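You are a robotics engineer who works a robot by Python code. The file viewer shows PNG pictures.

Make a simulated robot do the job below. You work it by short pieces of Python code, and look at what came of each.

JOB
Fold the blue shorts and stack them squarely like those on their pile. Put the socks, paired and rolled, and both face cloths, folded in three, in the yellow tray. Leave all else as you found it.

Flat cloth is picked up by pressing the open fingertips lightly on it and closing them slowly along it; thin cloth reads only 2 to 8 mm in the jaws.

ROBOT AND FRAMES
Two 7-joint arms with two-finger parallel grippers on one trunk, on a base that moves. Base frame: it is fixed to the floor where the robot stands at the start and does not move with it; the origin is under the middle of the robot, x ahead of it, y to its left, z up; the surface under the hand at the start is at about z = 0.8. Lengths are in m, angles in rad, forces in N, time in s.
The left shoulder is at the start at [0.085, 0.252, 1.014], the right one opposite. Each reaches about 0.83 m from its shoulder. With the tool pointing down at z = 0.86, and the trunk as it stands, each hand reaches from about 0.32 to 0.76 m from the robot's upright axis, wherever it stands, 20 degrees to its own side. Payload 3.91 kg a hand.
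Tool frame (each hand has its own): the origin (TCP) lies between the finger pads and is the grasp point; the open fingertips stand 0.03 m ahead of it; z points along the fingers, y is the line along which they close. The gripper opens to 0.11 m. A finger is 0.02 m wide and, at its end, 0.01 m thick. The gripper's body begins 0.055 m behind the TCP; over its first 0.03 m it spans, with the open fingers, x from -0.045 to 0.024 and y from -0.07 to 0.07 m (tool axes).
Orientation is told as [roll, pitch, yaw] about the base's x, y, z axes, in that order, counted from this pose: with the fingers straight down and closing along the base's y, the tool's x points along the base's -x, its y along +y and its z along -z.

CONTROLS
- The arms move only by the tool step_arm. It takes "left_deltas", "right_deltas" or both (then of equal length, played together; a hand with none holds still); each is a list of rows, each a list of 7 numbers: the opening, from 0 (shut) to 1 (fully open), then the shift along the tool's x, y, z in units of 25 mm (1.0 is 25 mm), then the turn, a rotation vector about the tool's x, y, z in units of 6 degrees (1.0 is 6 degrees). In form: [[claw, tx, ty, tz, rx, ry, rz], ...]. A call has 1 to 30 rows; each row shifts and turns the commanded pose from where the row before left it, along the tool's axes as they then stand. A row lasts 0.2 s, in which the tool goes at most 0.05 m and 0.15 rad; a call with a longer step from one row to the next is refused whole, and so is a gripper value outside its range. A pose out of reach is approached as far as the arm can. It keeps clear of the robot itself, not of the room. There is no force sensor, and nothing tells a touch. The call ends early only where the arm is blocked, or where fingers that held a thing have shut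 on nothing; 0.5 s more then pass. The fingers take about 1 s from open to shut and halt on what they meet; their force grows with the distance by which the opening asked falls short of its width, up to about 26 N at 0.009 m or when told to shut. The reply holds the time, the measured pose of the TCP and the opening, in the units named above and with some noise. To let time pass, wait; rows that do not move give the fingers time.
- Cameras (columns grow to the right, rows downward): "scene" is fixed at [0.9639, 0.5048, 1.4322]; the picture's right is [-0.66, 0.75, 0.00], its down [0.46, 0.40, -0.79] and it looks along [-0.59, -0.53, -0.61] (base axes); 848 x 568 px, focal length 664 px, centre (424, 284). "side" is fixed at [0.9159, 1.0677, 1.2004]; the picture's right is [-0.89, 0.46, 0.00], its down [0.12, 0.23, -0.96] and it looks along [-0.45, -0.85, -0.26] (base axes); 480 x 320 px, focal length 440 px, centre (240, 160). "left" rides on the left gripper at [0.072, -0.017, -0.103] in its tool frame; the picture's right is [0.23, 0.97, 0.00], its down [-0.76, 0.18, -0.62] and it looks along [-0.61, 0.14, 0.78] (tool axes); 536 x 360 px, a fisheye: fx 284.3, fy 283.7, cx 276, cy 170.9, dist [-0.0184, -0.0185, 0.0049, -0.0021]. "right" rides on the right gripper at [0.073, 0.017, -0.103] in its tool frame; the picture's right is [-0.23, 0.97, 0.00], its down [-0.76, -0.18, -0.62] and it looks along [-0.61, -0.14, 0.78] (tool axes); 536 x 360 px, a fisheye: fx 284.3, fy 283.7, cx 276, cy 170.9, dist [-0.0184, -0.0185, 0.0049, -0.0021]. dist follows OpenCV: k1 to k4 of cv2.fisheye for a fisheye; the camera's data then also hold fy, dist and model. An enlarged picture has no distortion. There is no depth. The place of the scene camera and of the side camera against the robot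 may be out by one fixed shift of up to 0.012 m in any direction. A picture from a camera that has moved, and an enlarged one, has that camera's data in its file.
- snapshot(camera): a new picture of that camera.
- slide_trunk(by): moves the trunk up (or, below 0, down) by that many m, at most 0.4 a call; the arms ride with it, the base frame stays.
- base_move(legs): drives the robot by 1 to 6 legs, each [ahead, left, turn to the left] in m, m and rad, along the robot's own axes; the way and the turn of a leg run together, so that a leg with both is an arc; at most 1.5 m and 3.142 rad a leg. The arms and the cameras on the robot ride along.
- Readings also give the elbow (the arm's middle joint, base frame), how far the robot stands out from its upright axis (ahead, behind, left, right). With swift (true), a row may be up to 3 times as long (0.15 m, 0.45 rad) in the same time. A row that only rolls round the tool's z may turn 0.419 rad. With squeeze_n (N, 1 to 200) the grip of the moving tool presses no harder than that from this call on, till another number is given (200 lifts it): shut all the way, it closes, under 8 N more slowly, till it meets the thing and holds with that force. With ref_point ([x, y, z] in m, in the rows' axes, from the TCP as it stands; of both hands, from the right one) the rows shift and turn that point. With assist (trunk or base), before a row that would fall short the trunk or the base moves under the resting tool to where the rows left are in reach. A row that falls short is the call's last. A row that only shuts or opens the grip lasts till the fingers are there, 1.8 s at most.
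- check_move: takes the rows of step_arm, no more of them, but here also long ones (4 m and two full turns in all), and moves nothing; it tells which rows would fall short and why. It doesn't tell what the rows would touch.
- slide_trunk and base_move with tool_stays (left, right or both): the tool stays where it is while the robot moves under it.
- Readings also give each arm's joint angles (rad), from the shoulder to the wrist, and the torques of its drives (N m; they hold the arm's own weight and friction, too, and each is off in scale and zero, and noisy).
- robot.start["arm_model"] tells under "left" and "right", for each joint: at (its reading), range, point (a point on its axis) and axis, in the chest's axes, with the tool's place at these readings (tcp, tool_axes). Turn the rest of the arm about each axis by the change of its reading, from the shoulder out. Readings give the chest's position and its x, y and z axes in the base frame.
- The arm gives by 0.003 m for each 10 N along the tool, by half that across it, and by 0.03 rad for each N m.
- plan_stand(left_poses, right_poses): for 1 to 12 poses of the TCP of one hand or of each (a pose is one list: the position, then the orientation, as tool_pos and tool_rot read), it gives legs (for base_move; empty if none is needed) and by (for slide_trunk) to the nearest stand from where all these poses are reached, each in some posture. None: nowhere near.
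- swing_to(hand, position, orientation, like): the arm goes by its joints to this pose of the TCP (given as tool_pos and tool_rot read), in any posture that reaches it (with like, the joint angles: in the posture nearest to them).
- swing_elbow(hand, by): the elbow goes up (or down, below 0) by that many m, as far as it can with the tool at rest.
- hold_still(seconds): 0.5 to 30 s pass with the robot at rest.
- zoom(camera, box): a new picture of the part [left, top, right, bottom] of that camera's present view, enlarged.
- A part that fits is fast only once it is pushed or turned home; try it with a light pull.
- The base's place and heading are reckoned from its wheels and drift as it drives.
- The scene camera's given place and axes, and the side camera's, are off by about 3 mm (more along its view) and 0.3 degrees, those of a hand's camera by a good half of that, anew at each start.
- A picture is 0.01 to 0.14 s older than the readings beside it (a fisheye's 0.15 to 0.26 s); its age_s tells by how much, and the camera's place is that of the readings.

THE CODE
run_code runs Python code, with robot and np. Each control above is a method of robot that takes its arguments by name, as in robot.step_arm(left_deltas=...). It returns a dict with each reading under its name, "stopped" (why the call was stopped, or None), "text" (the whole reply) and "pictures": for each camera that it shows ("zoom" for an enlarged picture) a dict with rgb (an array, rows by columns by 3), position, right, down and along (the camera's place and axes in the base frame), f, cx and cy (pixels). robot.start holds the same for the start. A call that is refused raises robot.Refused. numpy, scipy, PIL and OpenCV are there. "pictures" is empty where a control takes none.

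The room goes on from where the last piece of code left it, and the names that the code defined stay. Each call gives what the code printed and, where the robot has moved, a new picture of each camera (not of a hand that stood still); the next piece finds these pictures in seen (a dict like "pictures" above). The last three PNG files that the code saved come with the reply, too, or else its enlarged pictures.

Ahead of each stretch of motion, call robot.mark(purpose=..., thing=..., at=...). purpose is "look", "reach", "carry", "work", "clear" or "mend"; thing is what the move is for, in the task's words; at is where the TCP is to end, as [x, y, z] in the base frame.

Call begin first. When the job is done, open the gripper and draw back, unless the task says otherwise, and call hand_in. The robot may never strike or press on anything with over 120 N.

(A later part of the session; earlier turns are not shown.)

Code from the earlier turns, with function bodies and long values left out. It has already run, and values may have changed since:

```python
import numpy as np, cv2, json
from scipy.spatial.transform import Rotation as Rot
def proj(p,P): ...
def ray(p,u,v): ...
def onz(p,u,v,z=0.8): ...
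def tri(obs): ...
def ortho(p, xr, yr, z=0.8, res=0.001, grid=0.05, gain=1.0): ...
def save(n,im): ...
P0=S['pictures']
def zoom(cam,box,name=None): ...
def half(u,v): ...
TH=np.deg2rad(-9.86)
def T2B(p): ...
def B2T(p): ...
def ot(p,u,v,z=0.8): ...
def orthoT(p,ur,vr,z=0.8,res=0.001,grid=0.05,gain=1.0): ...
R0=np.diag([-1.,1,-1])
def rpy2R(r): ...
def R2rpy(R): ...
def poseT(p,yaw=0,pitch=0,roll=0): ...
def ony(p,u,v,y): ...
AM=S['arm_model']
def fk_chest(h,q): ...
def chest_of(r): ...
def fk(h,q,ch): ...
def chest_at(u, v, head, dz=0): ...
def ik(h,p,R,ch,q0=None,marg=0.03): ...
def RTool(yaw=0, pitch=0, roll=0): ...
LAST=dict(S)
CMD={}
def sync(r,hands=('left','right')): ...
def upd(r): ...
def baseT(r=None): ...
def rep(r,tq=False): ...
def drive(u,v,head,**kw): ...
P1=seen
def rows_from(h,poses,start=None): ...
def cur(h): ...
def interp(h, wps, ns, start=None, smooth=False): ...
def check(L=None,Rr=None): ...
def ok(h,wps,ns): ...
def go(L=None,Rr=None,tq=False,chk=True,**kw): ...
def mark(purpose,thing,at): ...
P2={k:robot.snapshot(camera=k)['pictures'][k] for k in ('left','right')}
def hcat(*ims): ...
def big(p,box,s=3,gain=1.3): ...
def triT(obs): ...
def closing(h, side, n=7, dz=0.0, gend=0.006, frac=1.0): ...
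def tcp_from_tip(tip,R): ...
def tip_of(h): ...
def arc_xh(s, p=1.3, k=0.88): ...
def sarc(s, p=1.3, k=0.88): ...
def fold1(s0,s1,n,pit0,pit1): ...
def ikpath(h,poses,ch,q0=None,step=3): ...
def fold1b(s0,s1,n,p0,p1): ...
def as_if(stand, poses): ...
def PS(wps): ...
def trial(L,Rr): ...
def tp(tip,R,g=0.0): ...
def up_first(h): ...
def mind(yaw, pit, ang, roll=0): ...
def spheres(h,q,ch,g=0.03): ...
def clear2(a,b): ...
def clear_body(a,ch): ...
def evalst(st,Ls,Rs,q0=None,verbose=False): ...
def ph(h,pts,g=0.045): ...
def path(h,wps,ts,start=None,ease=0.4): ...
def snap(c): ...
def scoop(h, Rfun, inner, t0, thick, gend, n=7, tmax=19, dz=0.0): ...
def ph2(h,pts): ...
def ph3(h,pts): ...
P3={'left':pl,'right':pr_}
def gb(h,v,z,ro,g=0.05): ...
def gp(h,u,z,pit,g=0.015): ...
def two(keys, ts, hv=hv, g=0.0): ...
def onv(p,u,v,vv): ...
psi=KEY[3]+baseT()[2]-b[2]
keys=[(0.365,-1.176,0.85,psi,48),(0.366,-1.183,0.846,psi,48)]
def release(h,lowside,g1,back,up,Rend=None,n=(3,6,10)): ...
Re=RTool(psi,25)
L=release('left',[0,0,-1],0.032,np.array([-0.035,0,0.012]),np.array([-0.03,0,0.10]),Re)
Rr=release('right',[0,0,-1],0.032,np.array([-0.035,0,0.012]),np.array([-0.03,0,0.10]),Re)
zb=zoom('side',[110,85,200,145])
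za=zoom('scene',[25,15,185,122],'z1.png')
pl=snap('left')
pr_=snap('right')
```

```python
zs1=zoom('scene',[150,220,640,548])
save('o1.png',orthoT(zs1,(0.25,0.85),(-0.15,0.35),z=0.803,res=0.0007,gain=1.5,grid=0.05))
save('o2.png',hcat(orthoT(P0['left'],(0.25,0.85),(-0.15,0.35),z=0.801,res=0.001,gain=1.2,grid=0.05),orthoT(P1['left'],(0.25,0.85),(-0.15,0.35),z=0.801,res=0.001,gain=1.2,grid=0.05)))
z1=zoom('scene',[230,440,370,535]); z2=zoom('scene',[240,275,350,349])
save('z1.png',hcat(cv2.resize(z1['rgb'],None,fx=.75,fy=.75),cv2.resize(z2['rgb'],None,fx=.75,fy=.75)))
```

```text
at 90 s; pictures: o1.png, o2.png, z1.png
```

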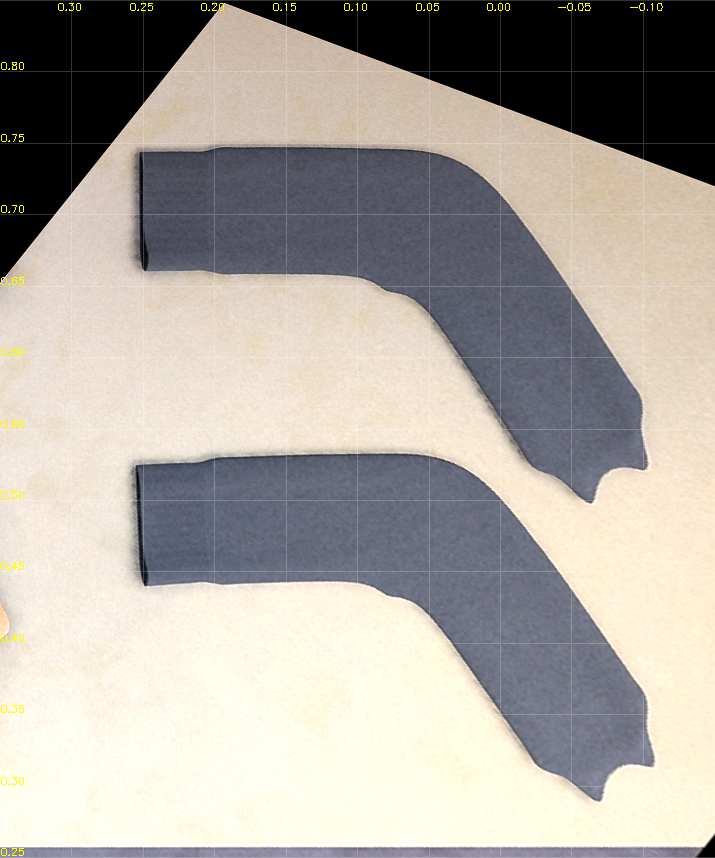

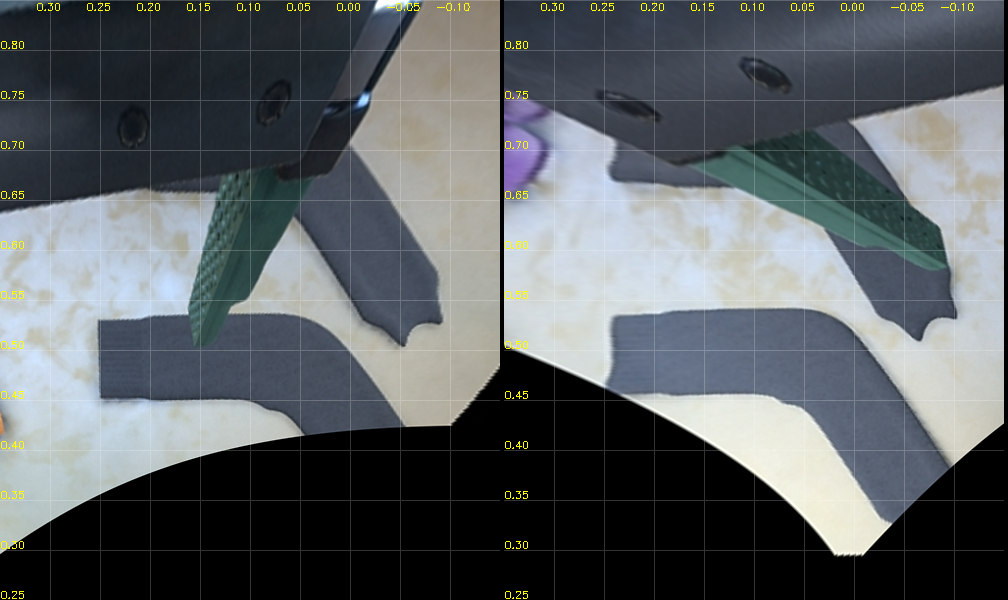

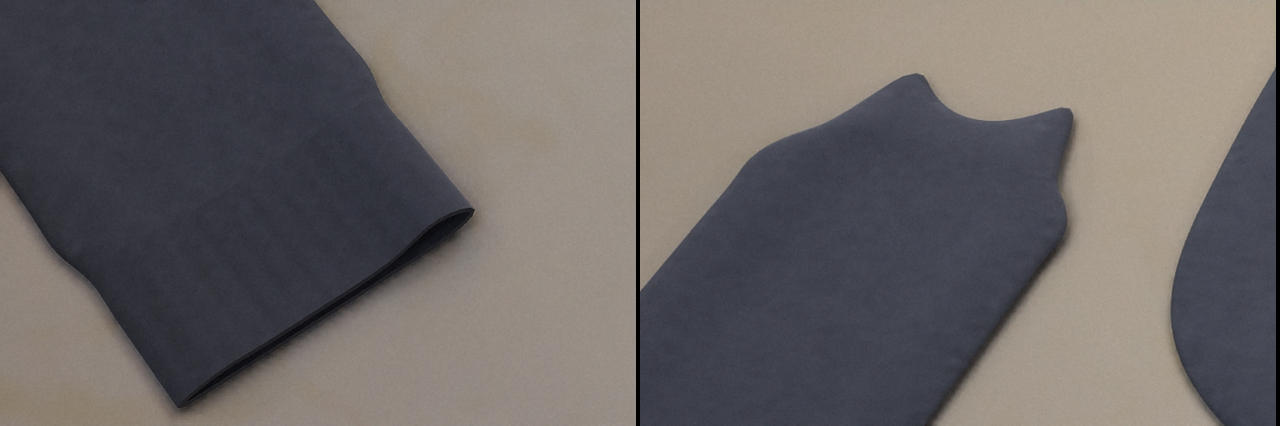

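```python
SS=(0.03,0.10,-22)
FD=np.deg2rad(35.5)   # foot direction, toe -> heel
def gsock(h,p,pit=0,g=0.036):
    R=RTool(0,pit) if h=='left' else Rot.from_euler('z',TH+np.deg2rad(-28)).as_matrix()@Rot.from_euler('y',-pit,degrees=True).as_matrix()@Rot.from_euler('z',-26.5,degrees=True).as_matrix()@R0
    return tp(p,R,g)
Ls=PS([gsock('left',[0.49,0.225,0.80]),gsock('left',[0.60,0.2,0.94],10),gsock('left',[0.81,0.17,0.93],20),gsock('left',[0.71,0.225,0.805],10)])
Rs_=PS([gsock('right',[0.34,-0.06,0.80]),gsock('right',[0.45,-0.08,0.94],10),gsock('right',[0.65,-0.11,0.93],20),gsock('right',[0.55,-0.055,0.805],10)])
print(evalst(SS,Ls,Rs_,q0=(AM['left']['at'],AM['right']['at']),verbose=True))
def Rroll(dirdeg,tilt,flip=False):
    # closing along the rolling direction; tilt>0: wrist ahead
    Rz=Rot.from_euler('z',TH+np.deg2rad(dirdeg-90)).as_matrix()
    return Rz@Rot.from_euler('x',-tilt,degrees=True).as_matrix()@(Rot.from_euler('z',180,degrees=True).as_matrix() if flip else np.eye(3))@R0
ch=chest_at(SS[0],SS[1],np.deg2rad(SS[2]))
ikpath('left',PS([tp([0.53,-0.07,0.80],Rroll(35,-25)),tp([0.58,-0.03,0.81],Rroll(35,55)),tp([0.65,0.01,0.81],Rroll(35,55)),tp([0.68,0.05,0.81],Rroll(62,-25)),tp([0.70,0.09,0.81],Rroll(62,55)),tp([0.70,0.15,0.81],Rroll(90,-25)),tp([0.70,0.2,0.81],Rroll(90,55))]),ch,q0=AM['left']['at'],step=1)
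```

```text
[0.    0.176 0.056 2.212] [ 2.38  1.22 -1.77  2.38 -1.53  1.51 -1.61] [ 2.32  0.33 -1.68  2.21  1.64 -1.44  2.43] low 0.879
[0.    0.161 0.114 1.832] [ 2.6   1.04 -1.64  2.   -1.42  1.71 -1.81] [ 2.54  0.27 -1.52  1.83  1.77 -1.64  2.14] low 0.99
[0.    0.157 0.171 1.019] [ 2.49  0.71 -1.72  1.21 -1.64  1.48 -2.27] [ 2.48 -0.04 -1.67  1.02  1.56 -1.49  1.63] low 0.99
[0.    0.166 0.152 1.461] [ 2.36  1.01 -1.8   1.67 -1.63  1.4  -2.09] [ 2.33  0.05 -1.73  1.46  1.56 -1.42  1.98] low 0.879
[0.    0.157 0.056 1.019]
l 0 [ 0.52  -0.077  0.827] 0.0 0.0 [ 2.41  0.06 -1.88  1.58 -1.61  1.63 -2.23] elbow [0.5  0.17 1.08]
l 1 [ 0.6   -0.016  0.827] 0.0 0.0 [ 1.6   0.28 -0.57  1.11 -1.46  1.93 -2.97] elbow [0.5  0.26 0.86]
l 2 [0.67  0.024 0.827] 0.023 0.14 [ 1.66  0.32 -0.49  0.98 -1.53  1.98 -2.97] elbow [0.51 0.28 0.88]
l 3 [0.674 0.039 0.837] 0.0 0.0 [ 2.08  0.34 -1.42  1.3  -2.01  1.98 -2.38] elbow [0.53 0.26 0.99]
l 4 [0.712 0.112 0.827] 0.0 0.0 [ 1.65  0.64 -0.67  1.02 -1.26  1.67 -2.97] elbow [0.51 0.38 0.89]
l 5 [0.7   0.137 0.837] 0.0 0.0 [ 2.15  0.53 -1.53  1.26 -1.81  1.98 -2.07] elbow [0.54 0.32 1.01]
l 6 [0.7   0.225 0.827] 0.0 0.0 [ 1.61  1.22 -1.05  1.51 -0.88  1.05 -2.78] elbow [0.43 0.54 0.95]
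at 90 s; pictures: none, as the robot has not moved
```

```python
for SS in ((0.05,0.10,-30),(0.06,0.14,-35),(0.08,0.05,-25)):
    print(SS,evalst(SS,Ls,Rs_,q0=(AM['left']['at'],AM['right']['at'])))
    ch=chest_at(SS[0],SS[1],np.deg2rad(SS[2]))
    q0=np.array(AM['left']['at']); q0[6]=0.5
    ikpath('left',PS([tp([0.53,-0.07,0.80],Rroll(35,-25,1)),tp([0.58,-0.03,0.81],Rroll(35,55,1)),tp([0.65,0.01,0.81],Rroll(40,55,1)),tp([0.68,0.05,0.81],Rroll(62,-25,1)),tp([0.70,0.09,0.81],Rroll(62,55,1)),tp([0.70,0.15,0.81],Rroll(90,-25,1)),tp([0.70,0.2,0.81],Rroll(90,55,1))]),ch,q0=q0,step=1)
```

```text
(0.05, 0.1, -30) [0.016 0.157 0.04  0.888]
l 0 [ 0.52  -0.077  0.827] 0.0 0.0 [ 2.41  0.24 -1.87  1.79 -1.61  1.67  1.08] elbow [0.56 0.16 1.08]
l 1 [ 0.6   -0.016  0.827] 0.0 0.0 [ 1.86  0.79 -1.3   1.43 -0.85  1.43  0.11] elbow [0.57 0.34 0.94]
l 2 [0.669 0.026 0.827] 0.0 0.0 [ 1.88  0.81 -1.28  1.2  -0.83  1.55 -0.  ] elbow [0.57 0.34 0.95]
l 3 [0.674 0.039 0.837] 0.0 0.0 [ 2.23  0.6  -1.66  1.58 -1.77  1.88  0.98] elbow [0.58 0.27 1.03]
l 4 [0.712 0.112 0.827] 0.0 0.0 [ 1.73  1.08 -1.13  1.34 -0.84  1.36  0.13] elbow [0.54 0.43 0.95]
l 5 [0.7   0.137 0.837] 0.0 0.0 [ 2.17  0.81 -1.57  1.55 -1.71  1.98  1.24] elbow [0.58 0.34 1.01]
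l 6 [0.7   0.225 0.827] 0.0 0.0 [ 2.03  1.55 -1.65  1.7  -0.64  0.89  0.22] elbow [0.45 0.54 1.01]
(0.06, 0.14, -35) [0.03  0.157 0.053 0.817]
l 0 [ 0.52  -0.077  0.827] 0.0 0.0 [ 2.41  0.23 -1.87  1.75 -1.58  1.68  1.12] elbow [0.57 0.15 1.08]
l 1 [ 0.6   -0.016  0.827] 0.0 0.0 [ 1.86  0.85 -1.31  1.5  -0.84  1.35  0.15] elbow [0.6  0.35 0.94]
l 2 [0.669 0.026 0.827] 0.0 0.0 [ 1.87  0.89 -1.29  1.3  -0.81  1.46  0.05] elbow [0.6  0.37 0.95]
l 3 [0.674 0.039 0.837] 0.0 0.0 [ 2.25  0.63 -1.69  1.6  -1.72  1.88  1.06] elbow [0.61 0.27 1.03]
l 4 [0.712 0.112 0.827] 0.0 0.0 [ 1.78  1.19 -1.26  1.46 -0.76  1.22  0.15] elbow [0.56 0.46 0.96]
l 5 [0.7   0.137 0.837] 0.0 0.0 [ 2.22  0.86 -1.65  1.61 -1.64  1.95  1.34] elbow [0.61 0.35 1.02]
l 6 [0.7   0.225 0.827] 0.0 0.0 [ 2.28  1.66 -1.9   1.82 -0.71  0.81  0.31] elbow [0.47 0.57 1.  ]
(0.08, 0.05, -25) [ 0.03   0.157 -0.003  1.192]
l 0 [ 0.52  -0.077  0.827] 0.0 0.0 [ 2.42  0.22 -1.85  1.94 -1.61  1.68  1.16] elbow [0.58 0.15 1.08]
l 1 [ 0.6   -0.016  0.827] 0.0 0.0 [ 1.85  0.81 -1.3   1.55 -0.85  1.43  0.12] elbow [0.57 0.34 0.94]
l 2 [0.669 0.026 0.827] 0.0 0.0 [ 1.86  0.83 -1.28  1.33 -0.83  1.54  0.01] elbow [0.57 0.35 0.95]
l 3 [0.674 0.039 0.837] 0.0 0.0 [ 2.22  0.62 -1.63  1.73 -1.77  1.9   1.02] elbow [0.6  0.27 1.02]
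l 4 [0.712 0.112 0.827] 0.0 0.0 [ 1.71  1.09 -1.12  1.42 -0.84  1.38  0.13] elbow [0.53 0.43 0.94]
l 5 [0.7   0.137 0.837] 0.0 0.0 [ 2.18  0.83 -1.58  1.68 -1.71  1.98  1.25] elbow [0.58 0.34 1.01]
l 6 [0.7   0.225 0.827] 0.0 0.0 [ 2.03  1.55 -1.65  1.72 -0.63  0.94  0.17] elbow [0.44 0.53 1.01]
at 90 s; pictures: none, as the robot has not moved
```

```python
SS=(0.035,0.11,-28)
def Rsock(h,pit=0):
    yaw=180 if h=='left' else 125.5
    return Rot.from_euler('z',TH+np.deg2rad(-28)).as_matrix()@Rot.from_euler('y',-pit,degrees=True).as_matrix()@Rot.from_euler('z',yaw+28,degrees=True).as_matrix()@R0
def gsock(h,p,pit=0,g=0.036): return tp(p,Rsock(h,pit),g)
Ls=PS([gsock('left',[0.49,0.225,0.80]),gsock('left',[0.60,0.2,0.94],10),gsock('left',[0.81,0.17,0.93],20),gsock('left',[0.71,0.225,0.805],10)])
Rs_=PS([gsock('right',[0.34,-0.06,0.80]),gsock('right',[0.45,-0.08,0.94],10),gsock('right',[0.65,-0.11,0.93],20),gsock('right',[0.55,-0.055,0.805],10)])
e=evalst(SS,Ls,Rs_,verbose=True)
if e[0]<0.003:
    mark('reach','socks',[0.49,0.225,0.89])
    r=drive(*SS)
    L=path('left',[gsock('left',[0.49,0.225,0.865])],[16]); Rr=path('right',[gsock('right',[0.34,-0.06,0.865])],[16])
    print(evalst(tuple(baseT()),L[::3],Rr[::3]))
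    r=go(L,Rr)
    pl=snap('left'); pr_=snap('right')
    save('o1.png',hcat(orthoT(pl,(0.25,0.8),(-0.15,0.35),z=0.801,res=0.0008,gain=1.2,grid=0.05),orthoT(pr_,(0.25,0.8),(-0.15,0.35),z=0.801,res=0.0008,gain=1.3,grid=0.05)))
```

```text
[0.    0.176 0.058 2.145] [ 2.44  1.38 -1.82  2.47 -1.54  1.53  1.58] [ 2.27  0.26 -1.63  2.15  1.63 -1.49 -0.8 ] low 0.879
[0.    0.172 0.13  1.754] [ 2.65  1.24 -1.64  2.09 -1.38  1.7   1.35] [ 2.5   0.17 -1.47  1.75  1.73 -1.66 -1.08] low 0.983
[0.    0.177 0.161 0.846] [ 2.5   0.96 -1.69  1.36 -1.56  1.43  0.89] [ 2.45 -0.2  -1.62  0.85  1.54 -1.5  -1.63] low 0.985
[0.    0.177 0.149 1.358] [ 2.38  1.22 -1.8   1.78 -1.6   1.37  1.05] [ 2.3  -0.06 -1.7   1.36  1.54 -1.44 -1.25] low 0.879
t=101.7 stop=None base=[  0.0345   0.1128 -27.4968] chest=[0.098 0.08  1.024]
 l T=[ 0.4836 -0.029   0.9751] gap=0.0423 err(mm)=[0. 0. 0.] rot=0.0 q=[ 2.63  0.52 -1.59  2.12 -1.57  1.55  0.06]
 r T=[ 0.3861 -0.2008  0.9747] gap=0.0423 err(mm)=[0. 0. 0.] rot=0.0 q=[ 2.58  0.62 -1.53  2.19  1.56 -1.61 -0.04]
[0.    0.063 0.059 2.12 ]
t=105.3 stop=None base=[  0.0344   0.1127 -27.4968] chest=[0.097 0.079 1.024]
 l T=[0.4898 0.225  0.8953] gap=0.0364 err(mm)=[-0.2 -0.   0.3] rot=0.3 q=[ 2.58  1.34 -1.71  2.43 -1.32  1.67  1.58]
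 r T=[ 0.3388 -0.0605  0.8951] gap=0.0360 err(mm)=[-1.2 -0.5  0.1] rot=0.3 q=[ 2.38  0.28 -1.51  2.13  1.79 -1.57 -0.82]
at 105 s; pictures: scene, right, left, side, o1.png
```

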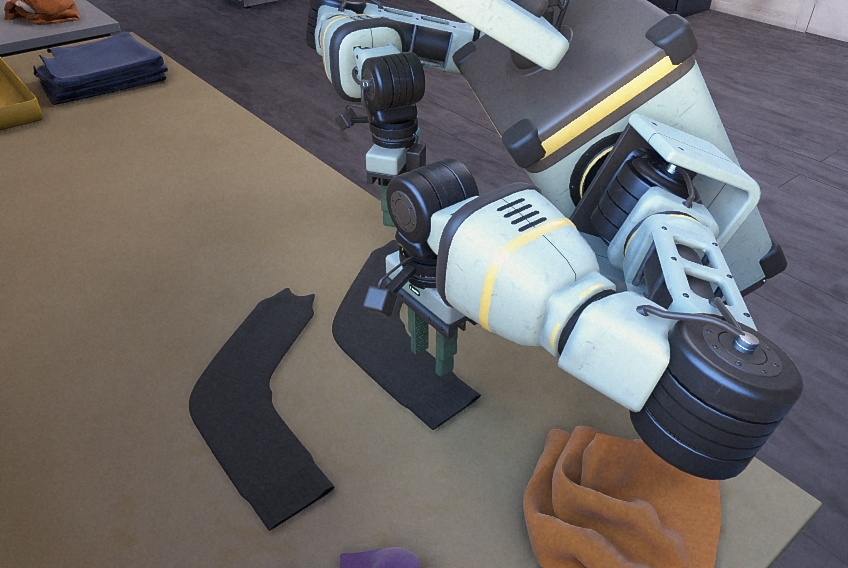

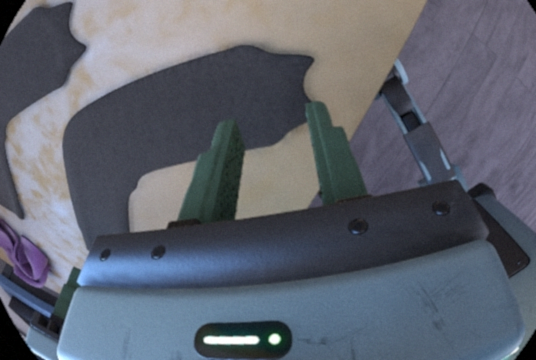

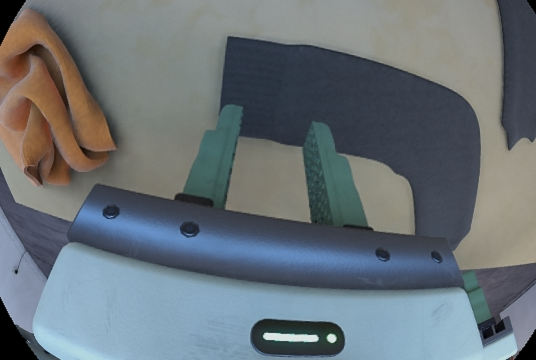

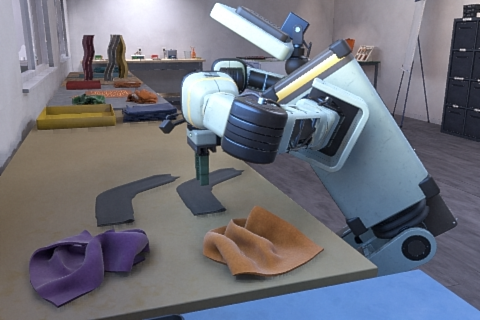

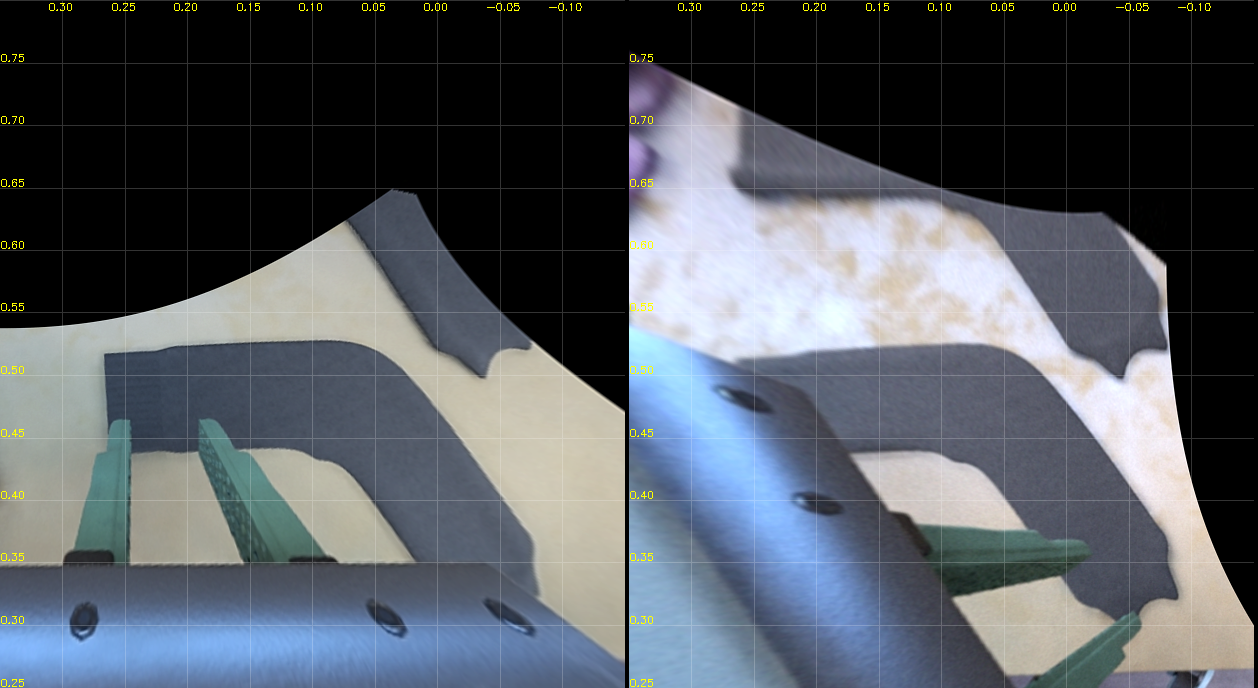

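```python
GL=np.array([0.478,0.236]); GR=np.array([0.343,-0.047])
mark('reach','socks',[*GL,0.826])
L=path('left',[gsock('left',[*GL,0.81]),gsock('left',[*GL,0.796])],[4,7]); Rr=path('right',[gsock('right',[*GR,0.81]),gsock('right',[*GR,0.797])],[4,7])
r=go(L,Rr,tq=True)
errs=[B2T(np.array(r[h+'_tool_pos'])-CMD[h][0])[2] for h in ('left','right')]
dz=[float(np.clip(e-0.003,-0.003,0.003)) for e in errs]; print(errs,dz)
mark('work','socks',[*GL,0.826])
r=go(closing('left',[0,-1,0],n=6,frac=0.0,dz=dz[0]),closing('right',[1,0,0],n=6,frac=0.0,dz=dz[1]),tq=True)
za=zoom('scene',[320,220,520,450],'z1.png')
```

```text
t=107.0 stop=None base=[  0.0344   0.1127 -27.4968] chest=[0.096 0.08  1.025]
 l T=[0.4772 0.236  0.8307] gap=0.0364 err(mm)=[-0.8  0.   4.7] rot=0.3 q=[ 2.48  1.4  -1.86  2.51 -1.54  1.54  1.58] tq=[5.89, -3.6, 2.66, -0.21, -0.16, 0.02, 0.33]
 r T=[ 0.3422 -0.047   0.8302] gap=0.0360 err(mm)=[-0.8  0.   3.2] rot=0.3 q=[ 2.28  0.22 -1.64  2.13  1.63 -1.49 -0.77] tq=[13.67, 1.15, 4.74, -1.12, 0.04, 0.18, -0.04]
[np.float64(0.0046999999999999265), np.float64(0.0031999999999999806)] [0.0016999999999999264, 0.00019999999999998058]
t=114.6 stop=None base=[  0.0344   0.1127 -27.4968] chest=[0.096 0.08  1.025]
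 l T=[0.4776 0.2357 0.8309] gap=0.0042 err(mm)=[-0.4 -0.3  3.2] rot=0.3 q=[ 2.48  1.4  -1.85  2.51 -1.53  1.54  1.58] tq=[6.98, -2.47, 4.34, -0.7, -0.34, 0.55, 0.32]
 r T=[ 0.3421 -0.0467  0.8302] gap=0.0042 err(mm)=[-0.9  0.3  3. ] rot=0.2 q=[ 2.28  0.23 -1.63  2.13  1.63 -1.48 -0.78] tq=[14.01, 1.42, 4.46, -1.11, 0.04, -0.32, -0.04]
at 115 s; pictures: scene, right, left, side, z1.png
```

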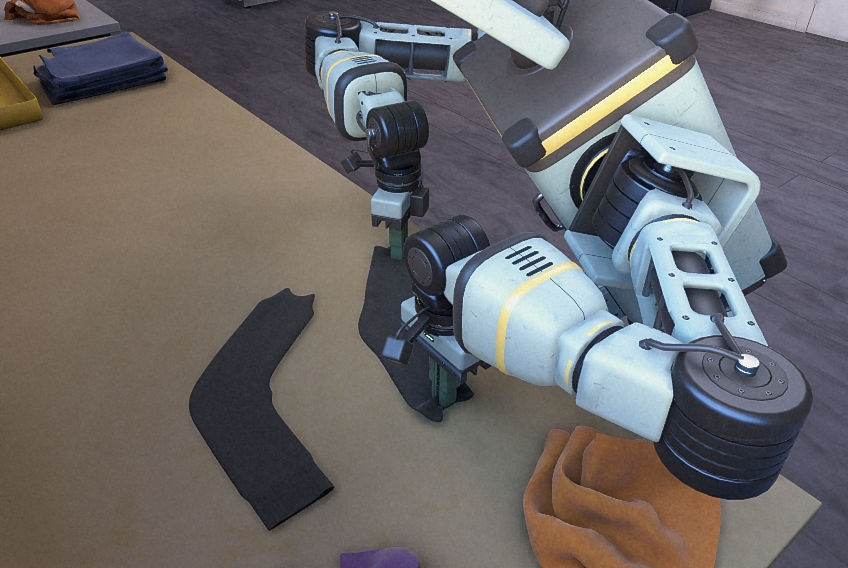

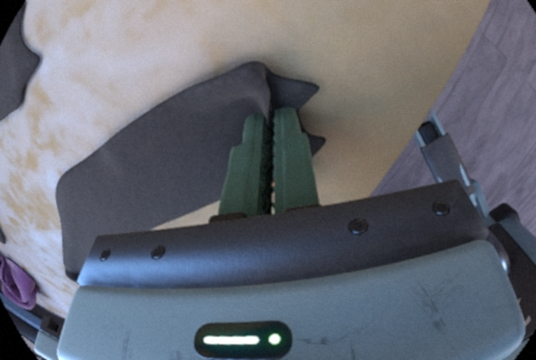

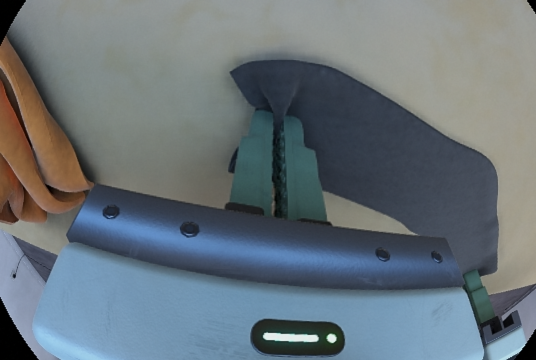

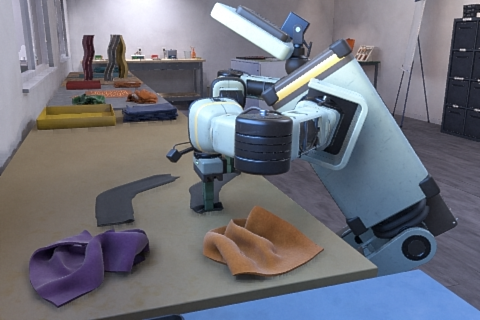

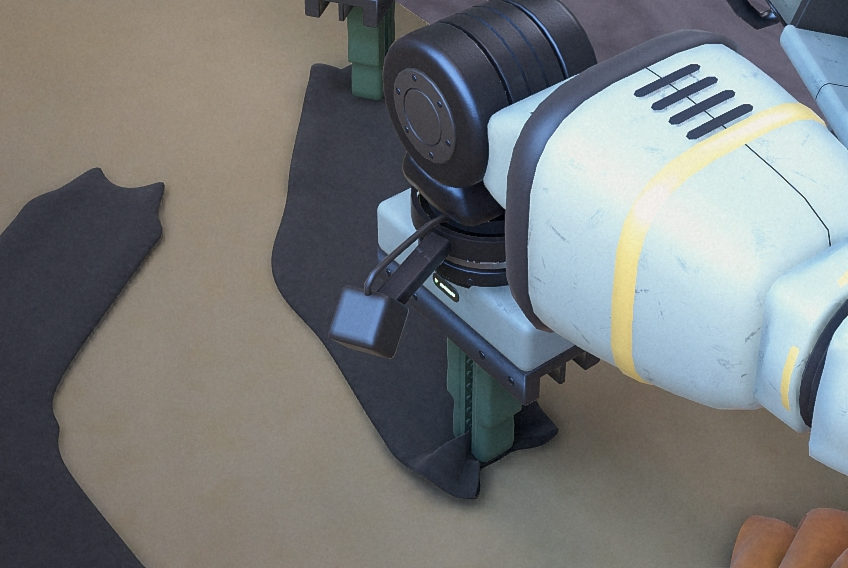

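```python
TL=np.array([0.697,0.227]); TR=np.array([0.565,-0.024]); nh=np.array([0.885,-0.465])
L=path('left',[gsock('left',[0.50,0.218,0.86],3,0),gsock('left',[0.60,0.205,0.93],8,0),gsock('left',[*(TL+0.075*nh),0.93],12,0)],[4,9,16])
Rr=path('right',[gsock('right',[0.372,-0.036,0.86],3,0),gsock('right',[0.468,-0.046,0.93],8,0),gsock('right',[*(TR+0.075*nh),0.93],12,0)],[4,9,16])
print(evalst(tuple(baseT()),L[::3],Rr[::3]))
mark('carry','socks',B2T(L[-1][0]))
r=go(L,Rr)
za=zoom('scene',[100,200,440,540],'z1.png')
zb=zoom('side',[50,130,230,250]); save('z2.png',cv2.resize(zb['rgb'],None,fx=2,fy=2,interpolation=cv2.INTER_CUBIC))
```

```text
[0.004 0.136 0.054 0.71 ]
NOT MOVED (chunk 0): right hand would fall short: row 14, 15, 16 (row 14: the arm would meet the robot's body; short by 0.006 m and 0.0 rad; no clear posture reaches the last pose from here; it does with the base 0.1 m ahead and 0.0 to the left; it does with the tool turned by [0.105, -0.227, 0.052] rad about the base axes; with assist the robot looks for a place from which the rows are in reach)
at 115 s; pictures: scene, side, z1.png, z2.png
```

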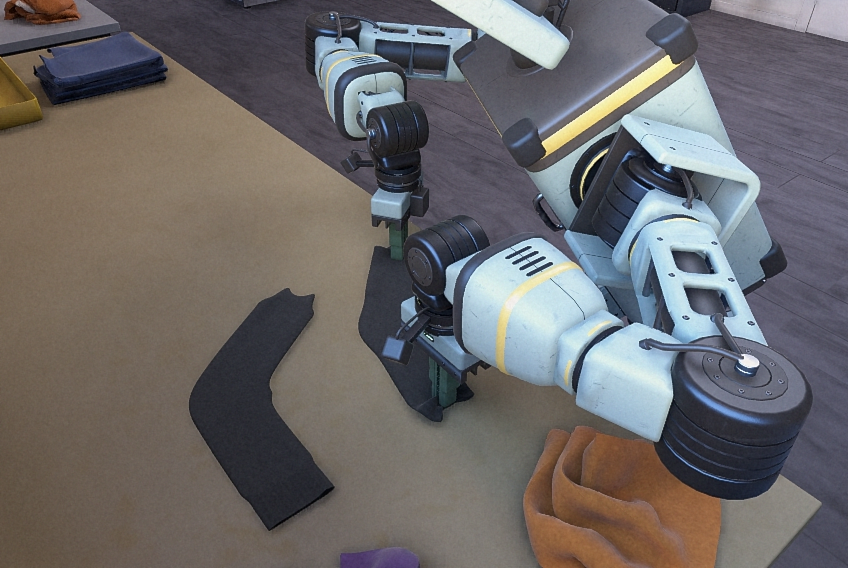

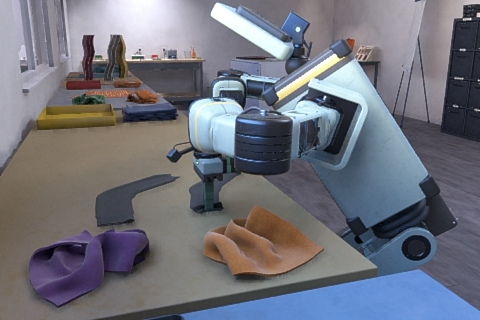

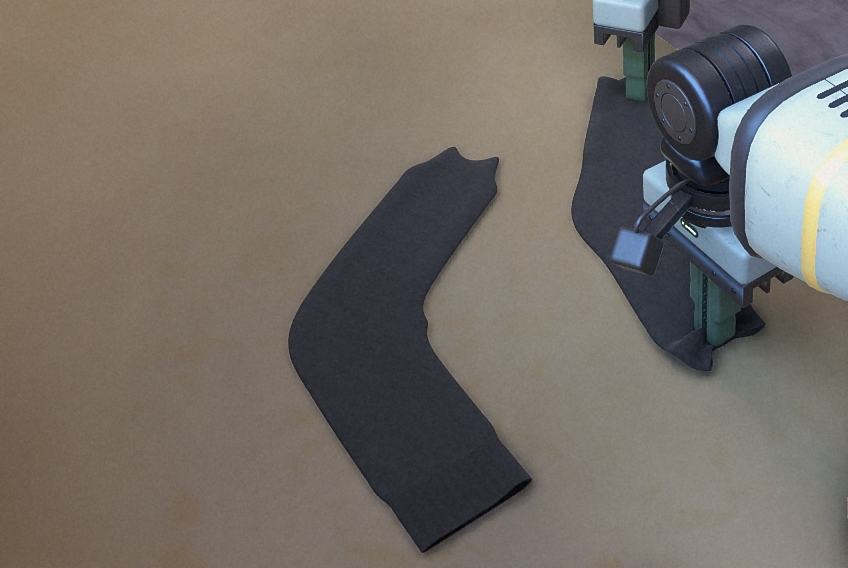

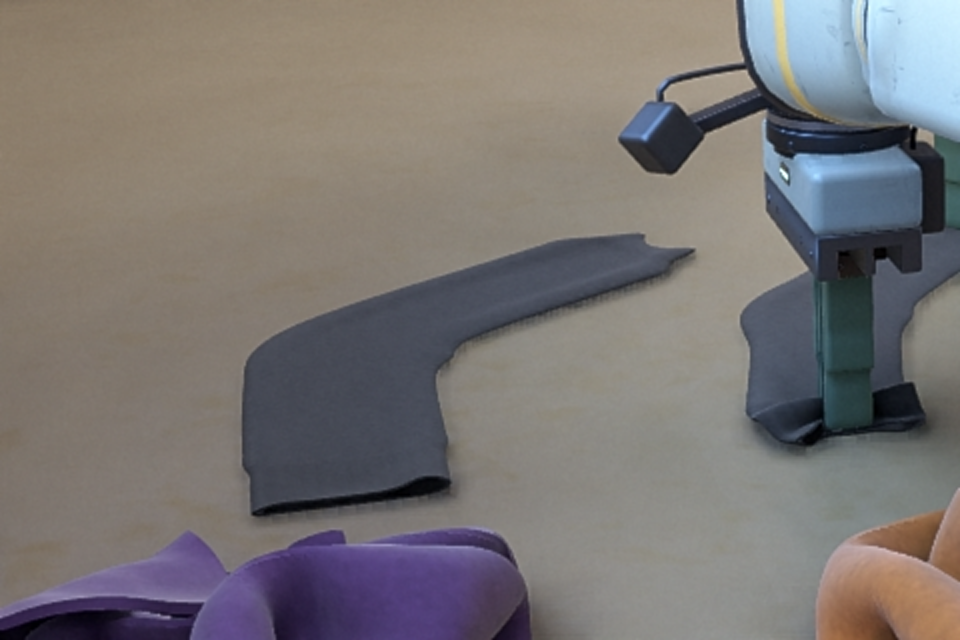

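```python
L=path('left',[gsock('left',[0.50,0.218,0.86],5,0),gsock('left',[0.60,0.205,0.93],14,0),gsock('left',[*(TL+0.07*nh),0.925],24,0)],[4,9,16])
Rr=path('right',[gsock('right',[0.372,-0.036,0.86],5,0),gsock('right',[0.468,-0.046,0.93],14,0),gsock('right',[*(TR+0.07*nh),0.925],26,0)],[4,9,16])
mark('carry','socks',B2T(L[-1][0]))
r=go(L,Rr)
za=zoom('scene',[100,200,440,540],'z1.png')
zb=zoom('side',[50,130,230,250]); save('z2.png',cv2.resize(zb['rgb'],None,fx=2,fy=2,interpolation=cv2.INTER_CUBIC))
```

```text
t=118.6 stop=None base=[  0.0345   0.1127 -27.4968] chest=[0.097 0.08  1.024]
 l T=[0.7481 0.2004 0.9526] gap=0.0038 err(mm)=[-0.   0.2  0.2] rot=0.1 q=[ 2.51  1.14 -1.65  1.69 -1.63  1.41  1.04]
 r T=[ 0.6151 -0.0504  0.9512] gap=0.0038 err(mm)=[-0.2 -0.  -0.8] rot=0.3 q=[ 2.4  -0.18 -1.52  1.11  1.32 -1.56 -1.38]
at 119 s; pictures: scene, right, left, side, z1.png, z2.png
```

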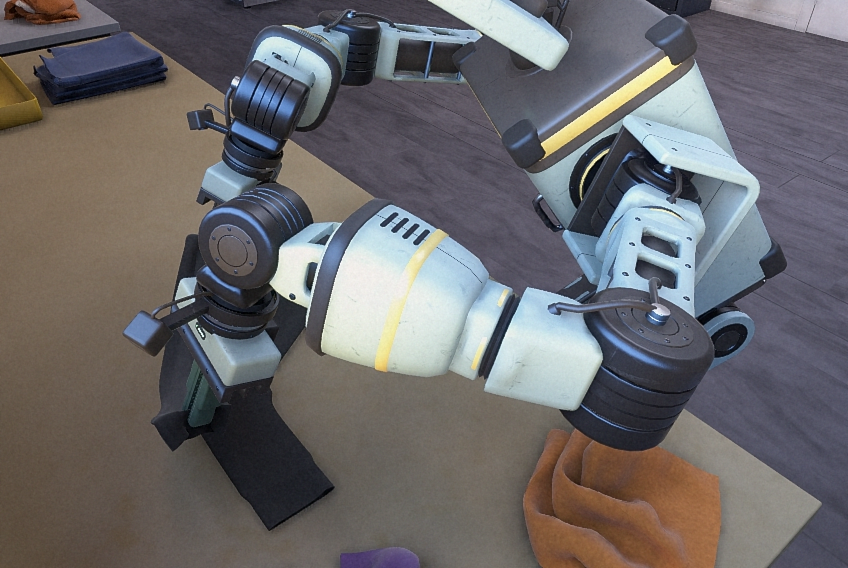

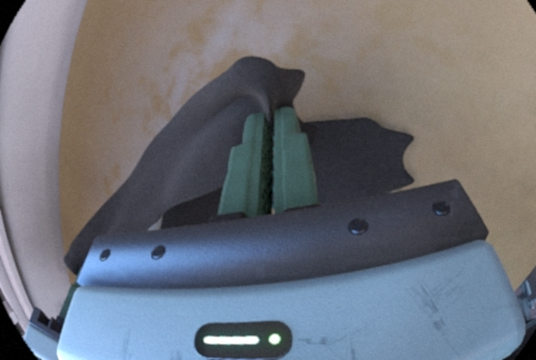

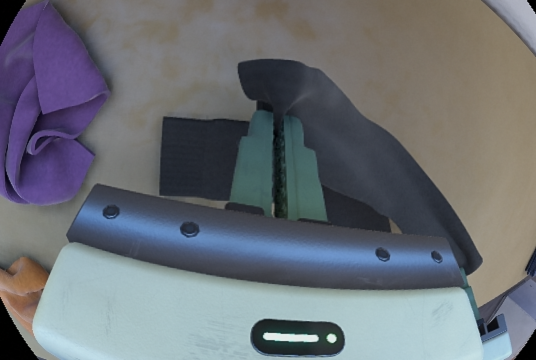

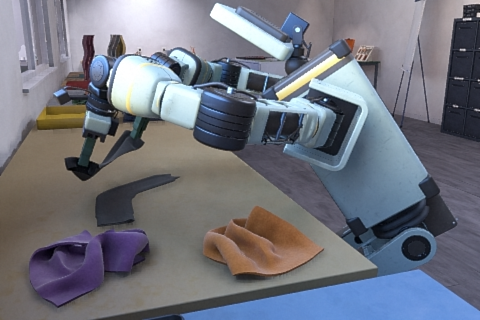

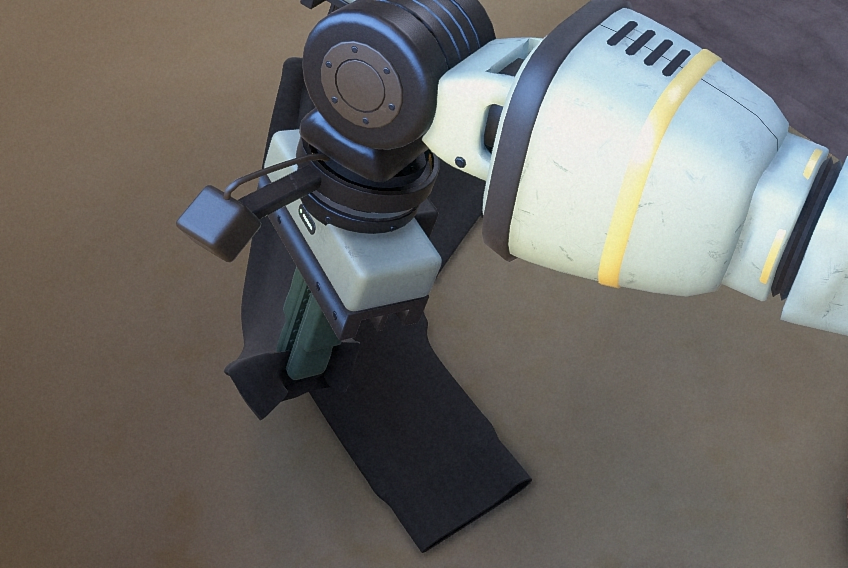

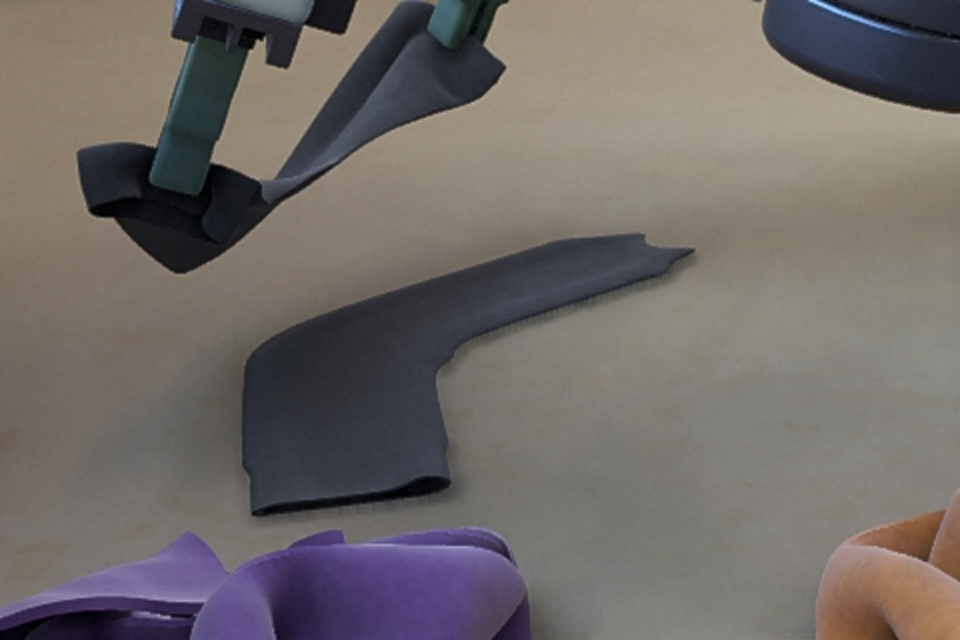

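```python
pl=snap('left'); pr_=snap('right')
save('o1.png',hcat(orthoT(pl,(0.45,0.8),(-0.12,0.32),z=0.801,res=0.0007,gain=1.4,grid=0.02),orthoT(pr_,(0.45,0.8),(-0.12,0.32),z=0.801,res=0.0007,gain=1.4,grid=0.02)))
print('cuff',ot(pl,163,117,0.802),ot(pl,160,195,0.802))
print('horns',ot(pr_,415,137,0.802),ot(pr_,414,181,0.802))
print(tip_of('left'),tip_of('right'))
```

```text
cuff [0.7354 0.2672 0.802 ] [0.6563 0.2652 0.802 ]
horns [ 0.5253 -0.0799  0.802 ] [ 0.5021 -0.0426  0.802 ]
[0.75895 0.19445 0.925  ] [ 0.62695 -0.05655  0.925  ]
at 119 s; pictures: o1.png
```

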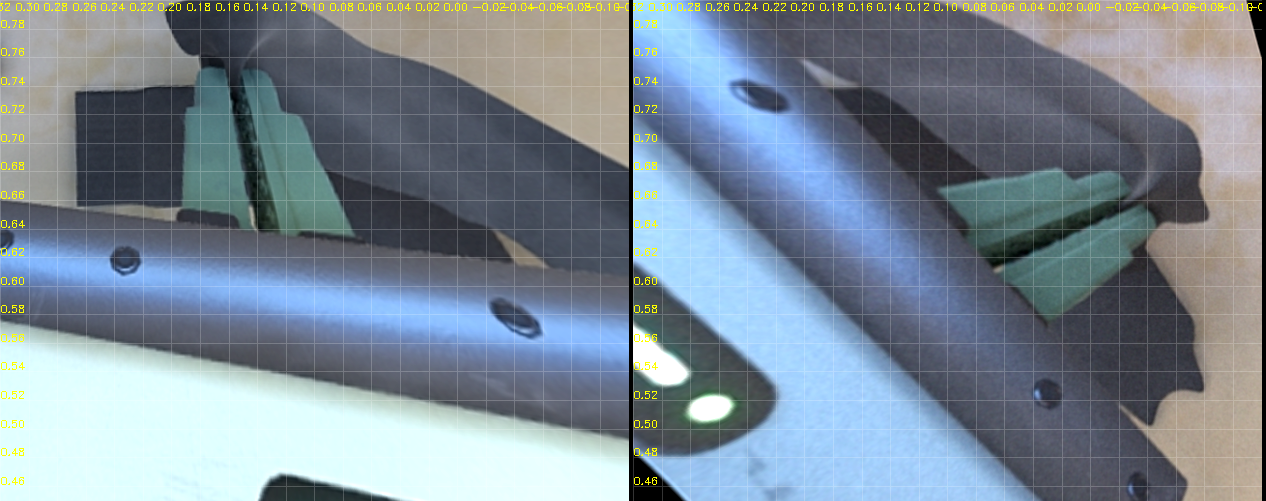

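```python
TL=np.array([0.697,0.222]); TR=np.array([0.560,-0.029])
L=path('left',[gsock('left',[*(TL+0.06*nh),0.872],18,0),gsock('left',[*(TL+0.022*nh),0.828],9,0),gsock('left',[*TL,0.808],2,0)],[4,8,12])
Rr=path('right',[gsock('right',[*(TR+0.06*nh),0.872],20,0),gsock('right',[*(TR+0.022*nh),0.828],10,0),gsock('right',[*TR,0.809],3,0)],[4,8,12])
mark('carry','socks',B2T(L[-1][0]))
r=go(L,Rr)
za=zoom('scene',[100,200,440,540],'z1.png')
zb=zoom('side',[70,160,205,250]); save('z2.png',cv2.resize(zb['rgb'],None,fx=2,fy=2,interpolation=cv2.INTER_CUBIC))
```

```text
t=121.9 stop=None base=[  0.0345   0.1127 -27.4968] chest=[0.097 0.079 1.022]
 l T=[0.6953 0.2229 0.8384] gap=0.0038 err(mm)=[-0.8  0.4  0.4] rot=0.3 q=[ 2.37  1.14 -1.76  1.71 -1.52  1.51  1.05]
 r T=[ 0.5571 -0.0282  0.8386] gap=0.0038 err(mm)=[-1.6  0.  -0.4] rot=0.2 q=[ 2.18 -0.15 -1.51  1.16  1.5  -1.61 -1.36]
at 122 s; pictures: scene, right, left, side, z1.png, z2.png
```

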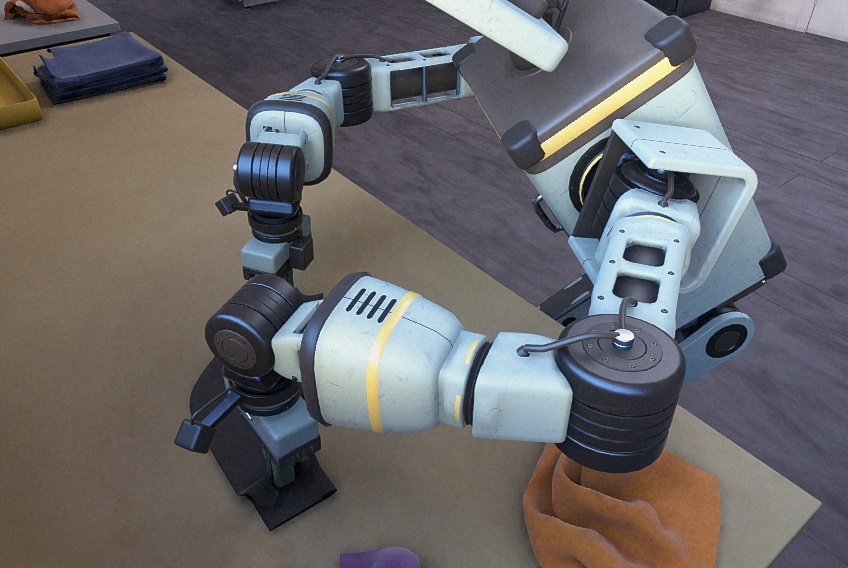

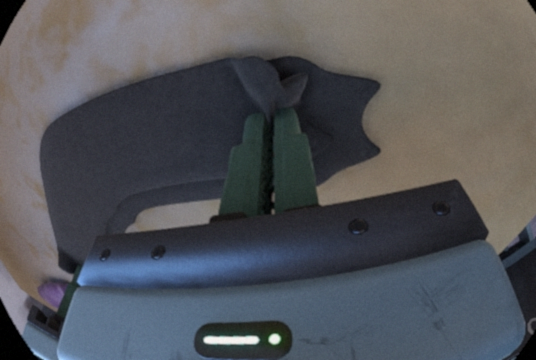

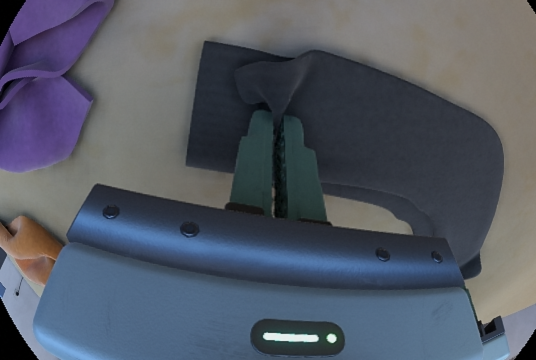

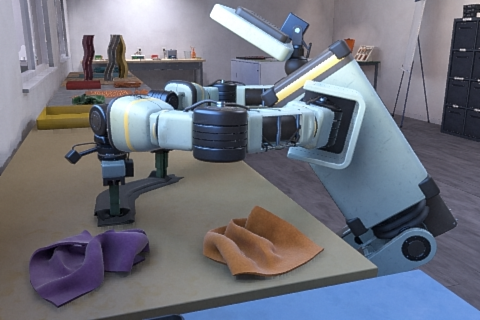

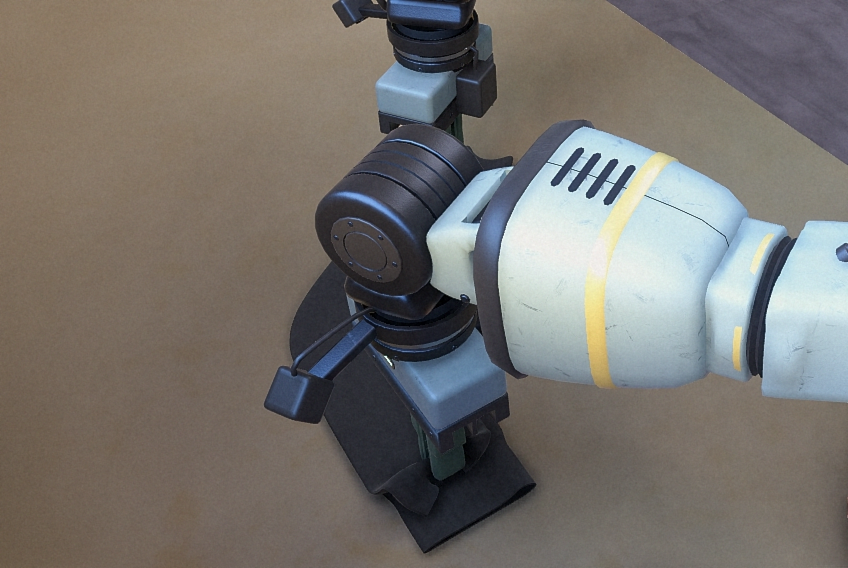

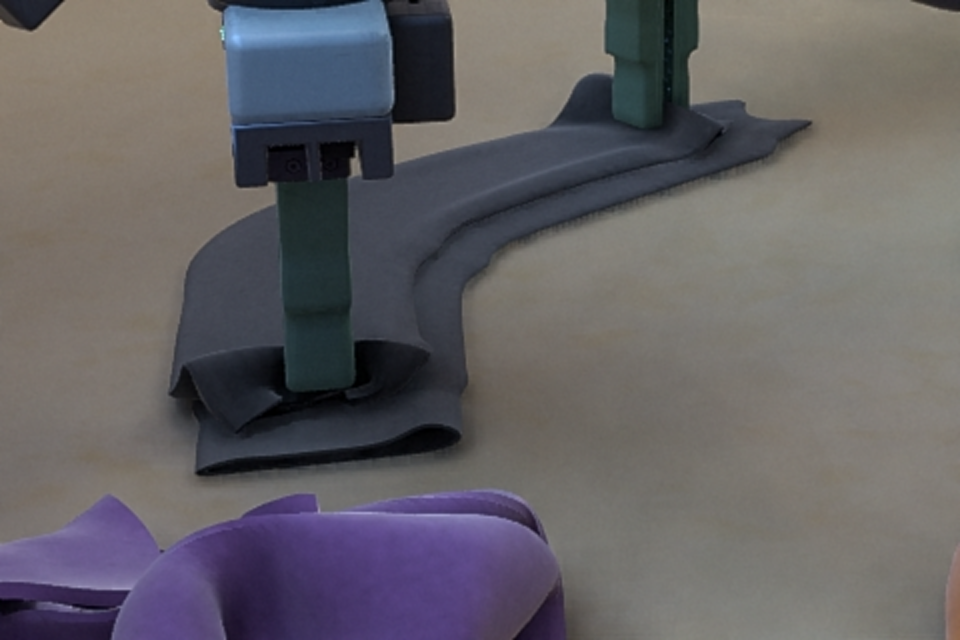

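```python
TL2=TL+[-0.008,0.002]; TR2=TR-0.009*nh
L=path('left',[gsock('left',[*TL2,0.806],0,0)],[2]); Rr=path('right',[gsock('right',[*TR2,0.807],0,0)],[2])
mark('carry','socks',B2T(L[-1][0])); r=go(L,Rr)
fd=np.array([np.cos(FD),np.sin(FD)])
L=path('left',[gsock('left',[*(TL2+[0,0.023]),0.806],0,0.05),gsock('left',[*(TL2+[0,0.026]),0.83],0,0.054),gsock('left',[*(TL2+[-0.03,-0.01]),0.89],0,0.054)],[5,7,11])
Rr=path('right',[gsock('right',[*(TR2-0.023*fd),0.807],0,0.05),gsock('right',[*(TR2-0.026*fd),0.83],0,0.054),gsock('right',[*(TR2-0.03*fd+[-0.03,-0.06]),0.90],0,0.054)],[5,7,11])
mark('clear','socks',B2T(L[-1][0])); r=go(L,Rr)
zb=zoom('side',[70,160,205,250]); save('z2.png',cv2.resize(zb['rgb'],None,fx=2,fy=2,interpolation=cv2.INTER_CUBIC))
pl=snap('left'); pr_=snap('right')
save('o1.png',hcat(orthoT(pl,(0.45,0.8),(-0.12,0.32),z=0.803,res=0.0007,gain=1.5,grid=0.05),orthoT(pr_,(0.45,0.8),(-0.12,0.32),z=0.803,res=0.0007,gain=1.5,grid=0.05)))
```

```text
t=122.7 stop=None base=[  0.0344   0.1127 -27.4968] chest=[0.097 0.079 1.022]
 l T=[0.6887 0.2236 0.8364] gap=0.0038 err(mm)=[-0.3 -0.4  0.4] rot=0.3 q=[ 2.37  1.13 -1.76  1.7  -1.5   1.54  1.05]
 r T=[ 0.5509 -0.0251  0.8368] gap=0.0038 err(mm)=[-1.1 -0.3 -0.2] rot=0.2 q=[ 2.17 -0.16 -1.5   1.14  1.53 -1.63 -1.37]
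t=125.4 stop=None base=[  0.0344   0.1127 -27.4968] chest=[0.097 0.08  1.025]
 l T=[0.6589 0.2141 0.9213] gap=0.0539 err(mm)=[-0.1  0.1  1.3] rot=0.4 q=[ 2.51  1.13 -1.69  1.78 -1.4   1.71  1.14]
 r T=[ 0.4966 -0.1024  0.9299] gap=0.0542 err(mm)=[-1.  -0.1 -0.1] rot=0.4 q=[ 2.27  0.12 -1.36  1.47  1.65 -1.79 -1.31]
at 125 s; pictures: scene, right, left, side, z2.png, o1.png
```

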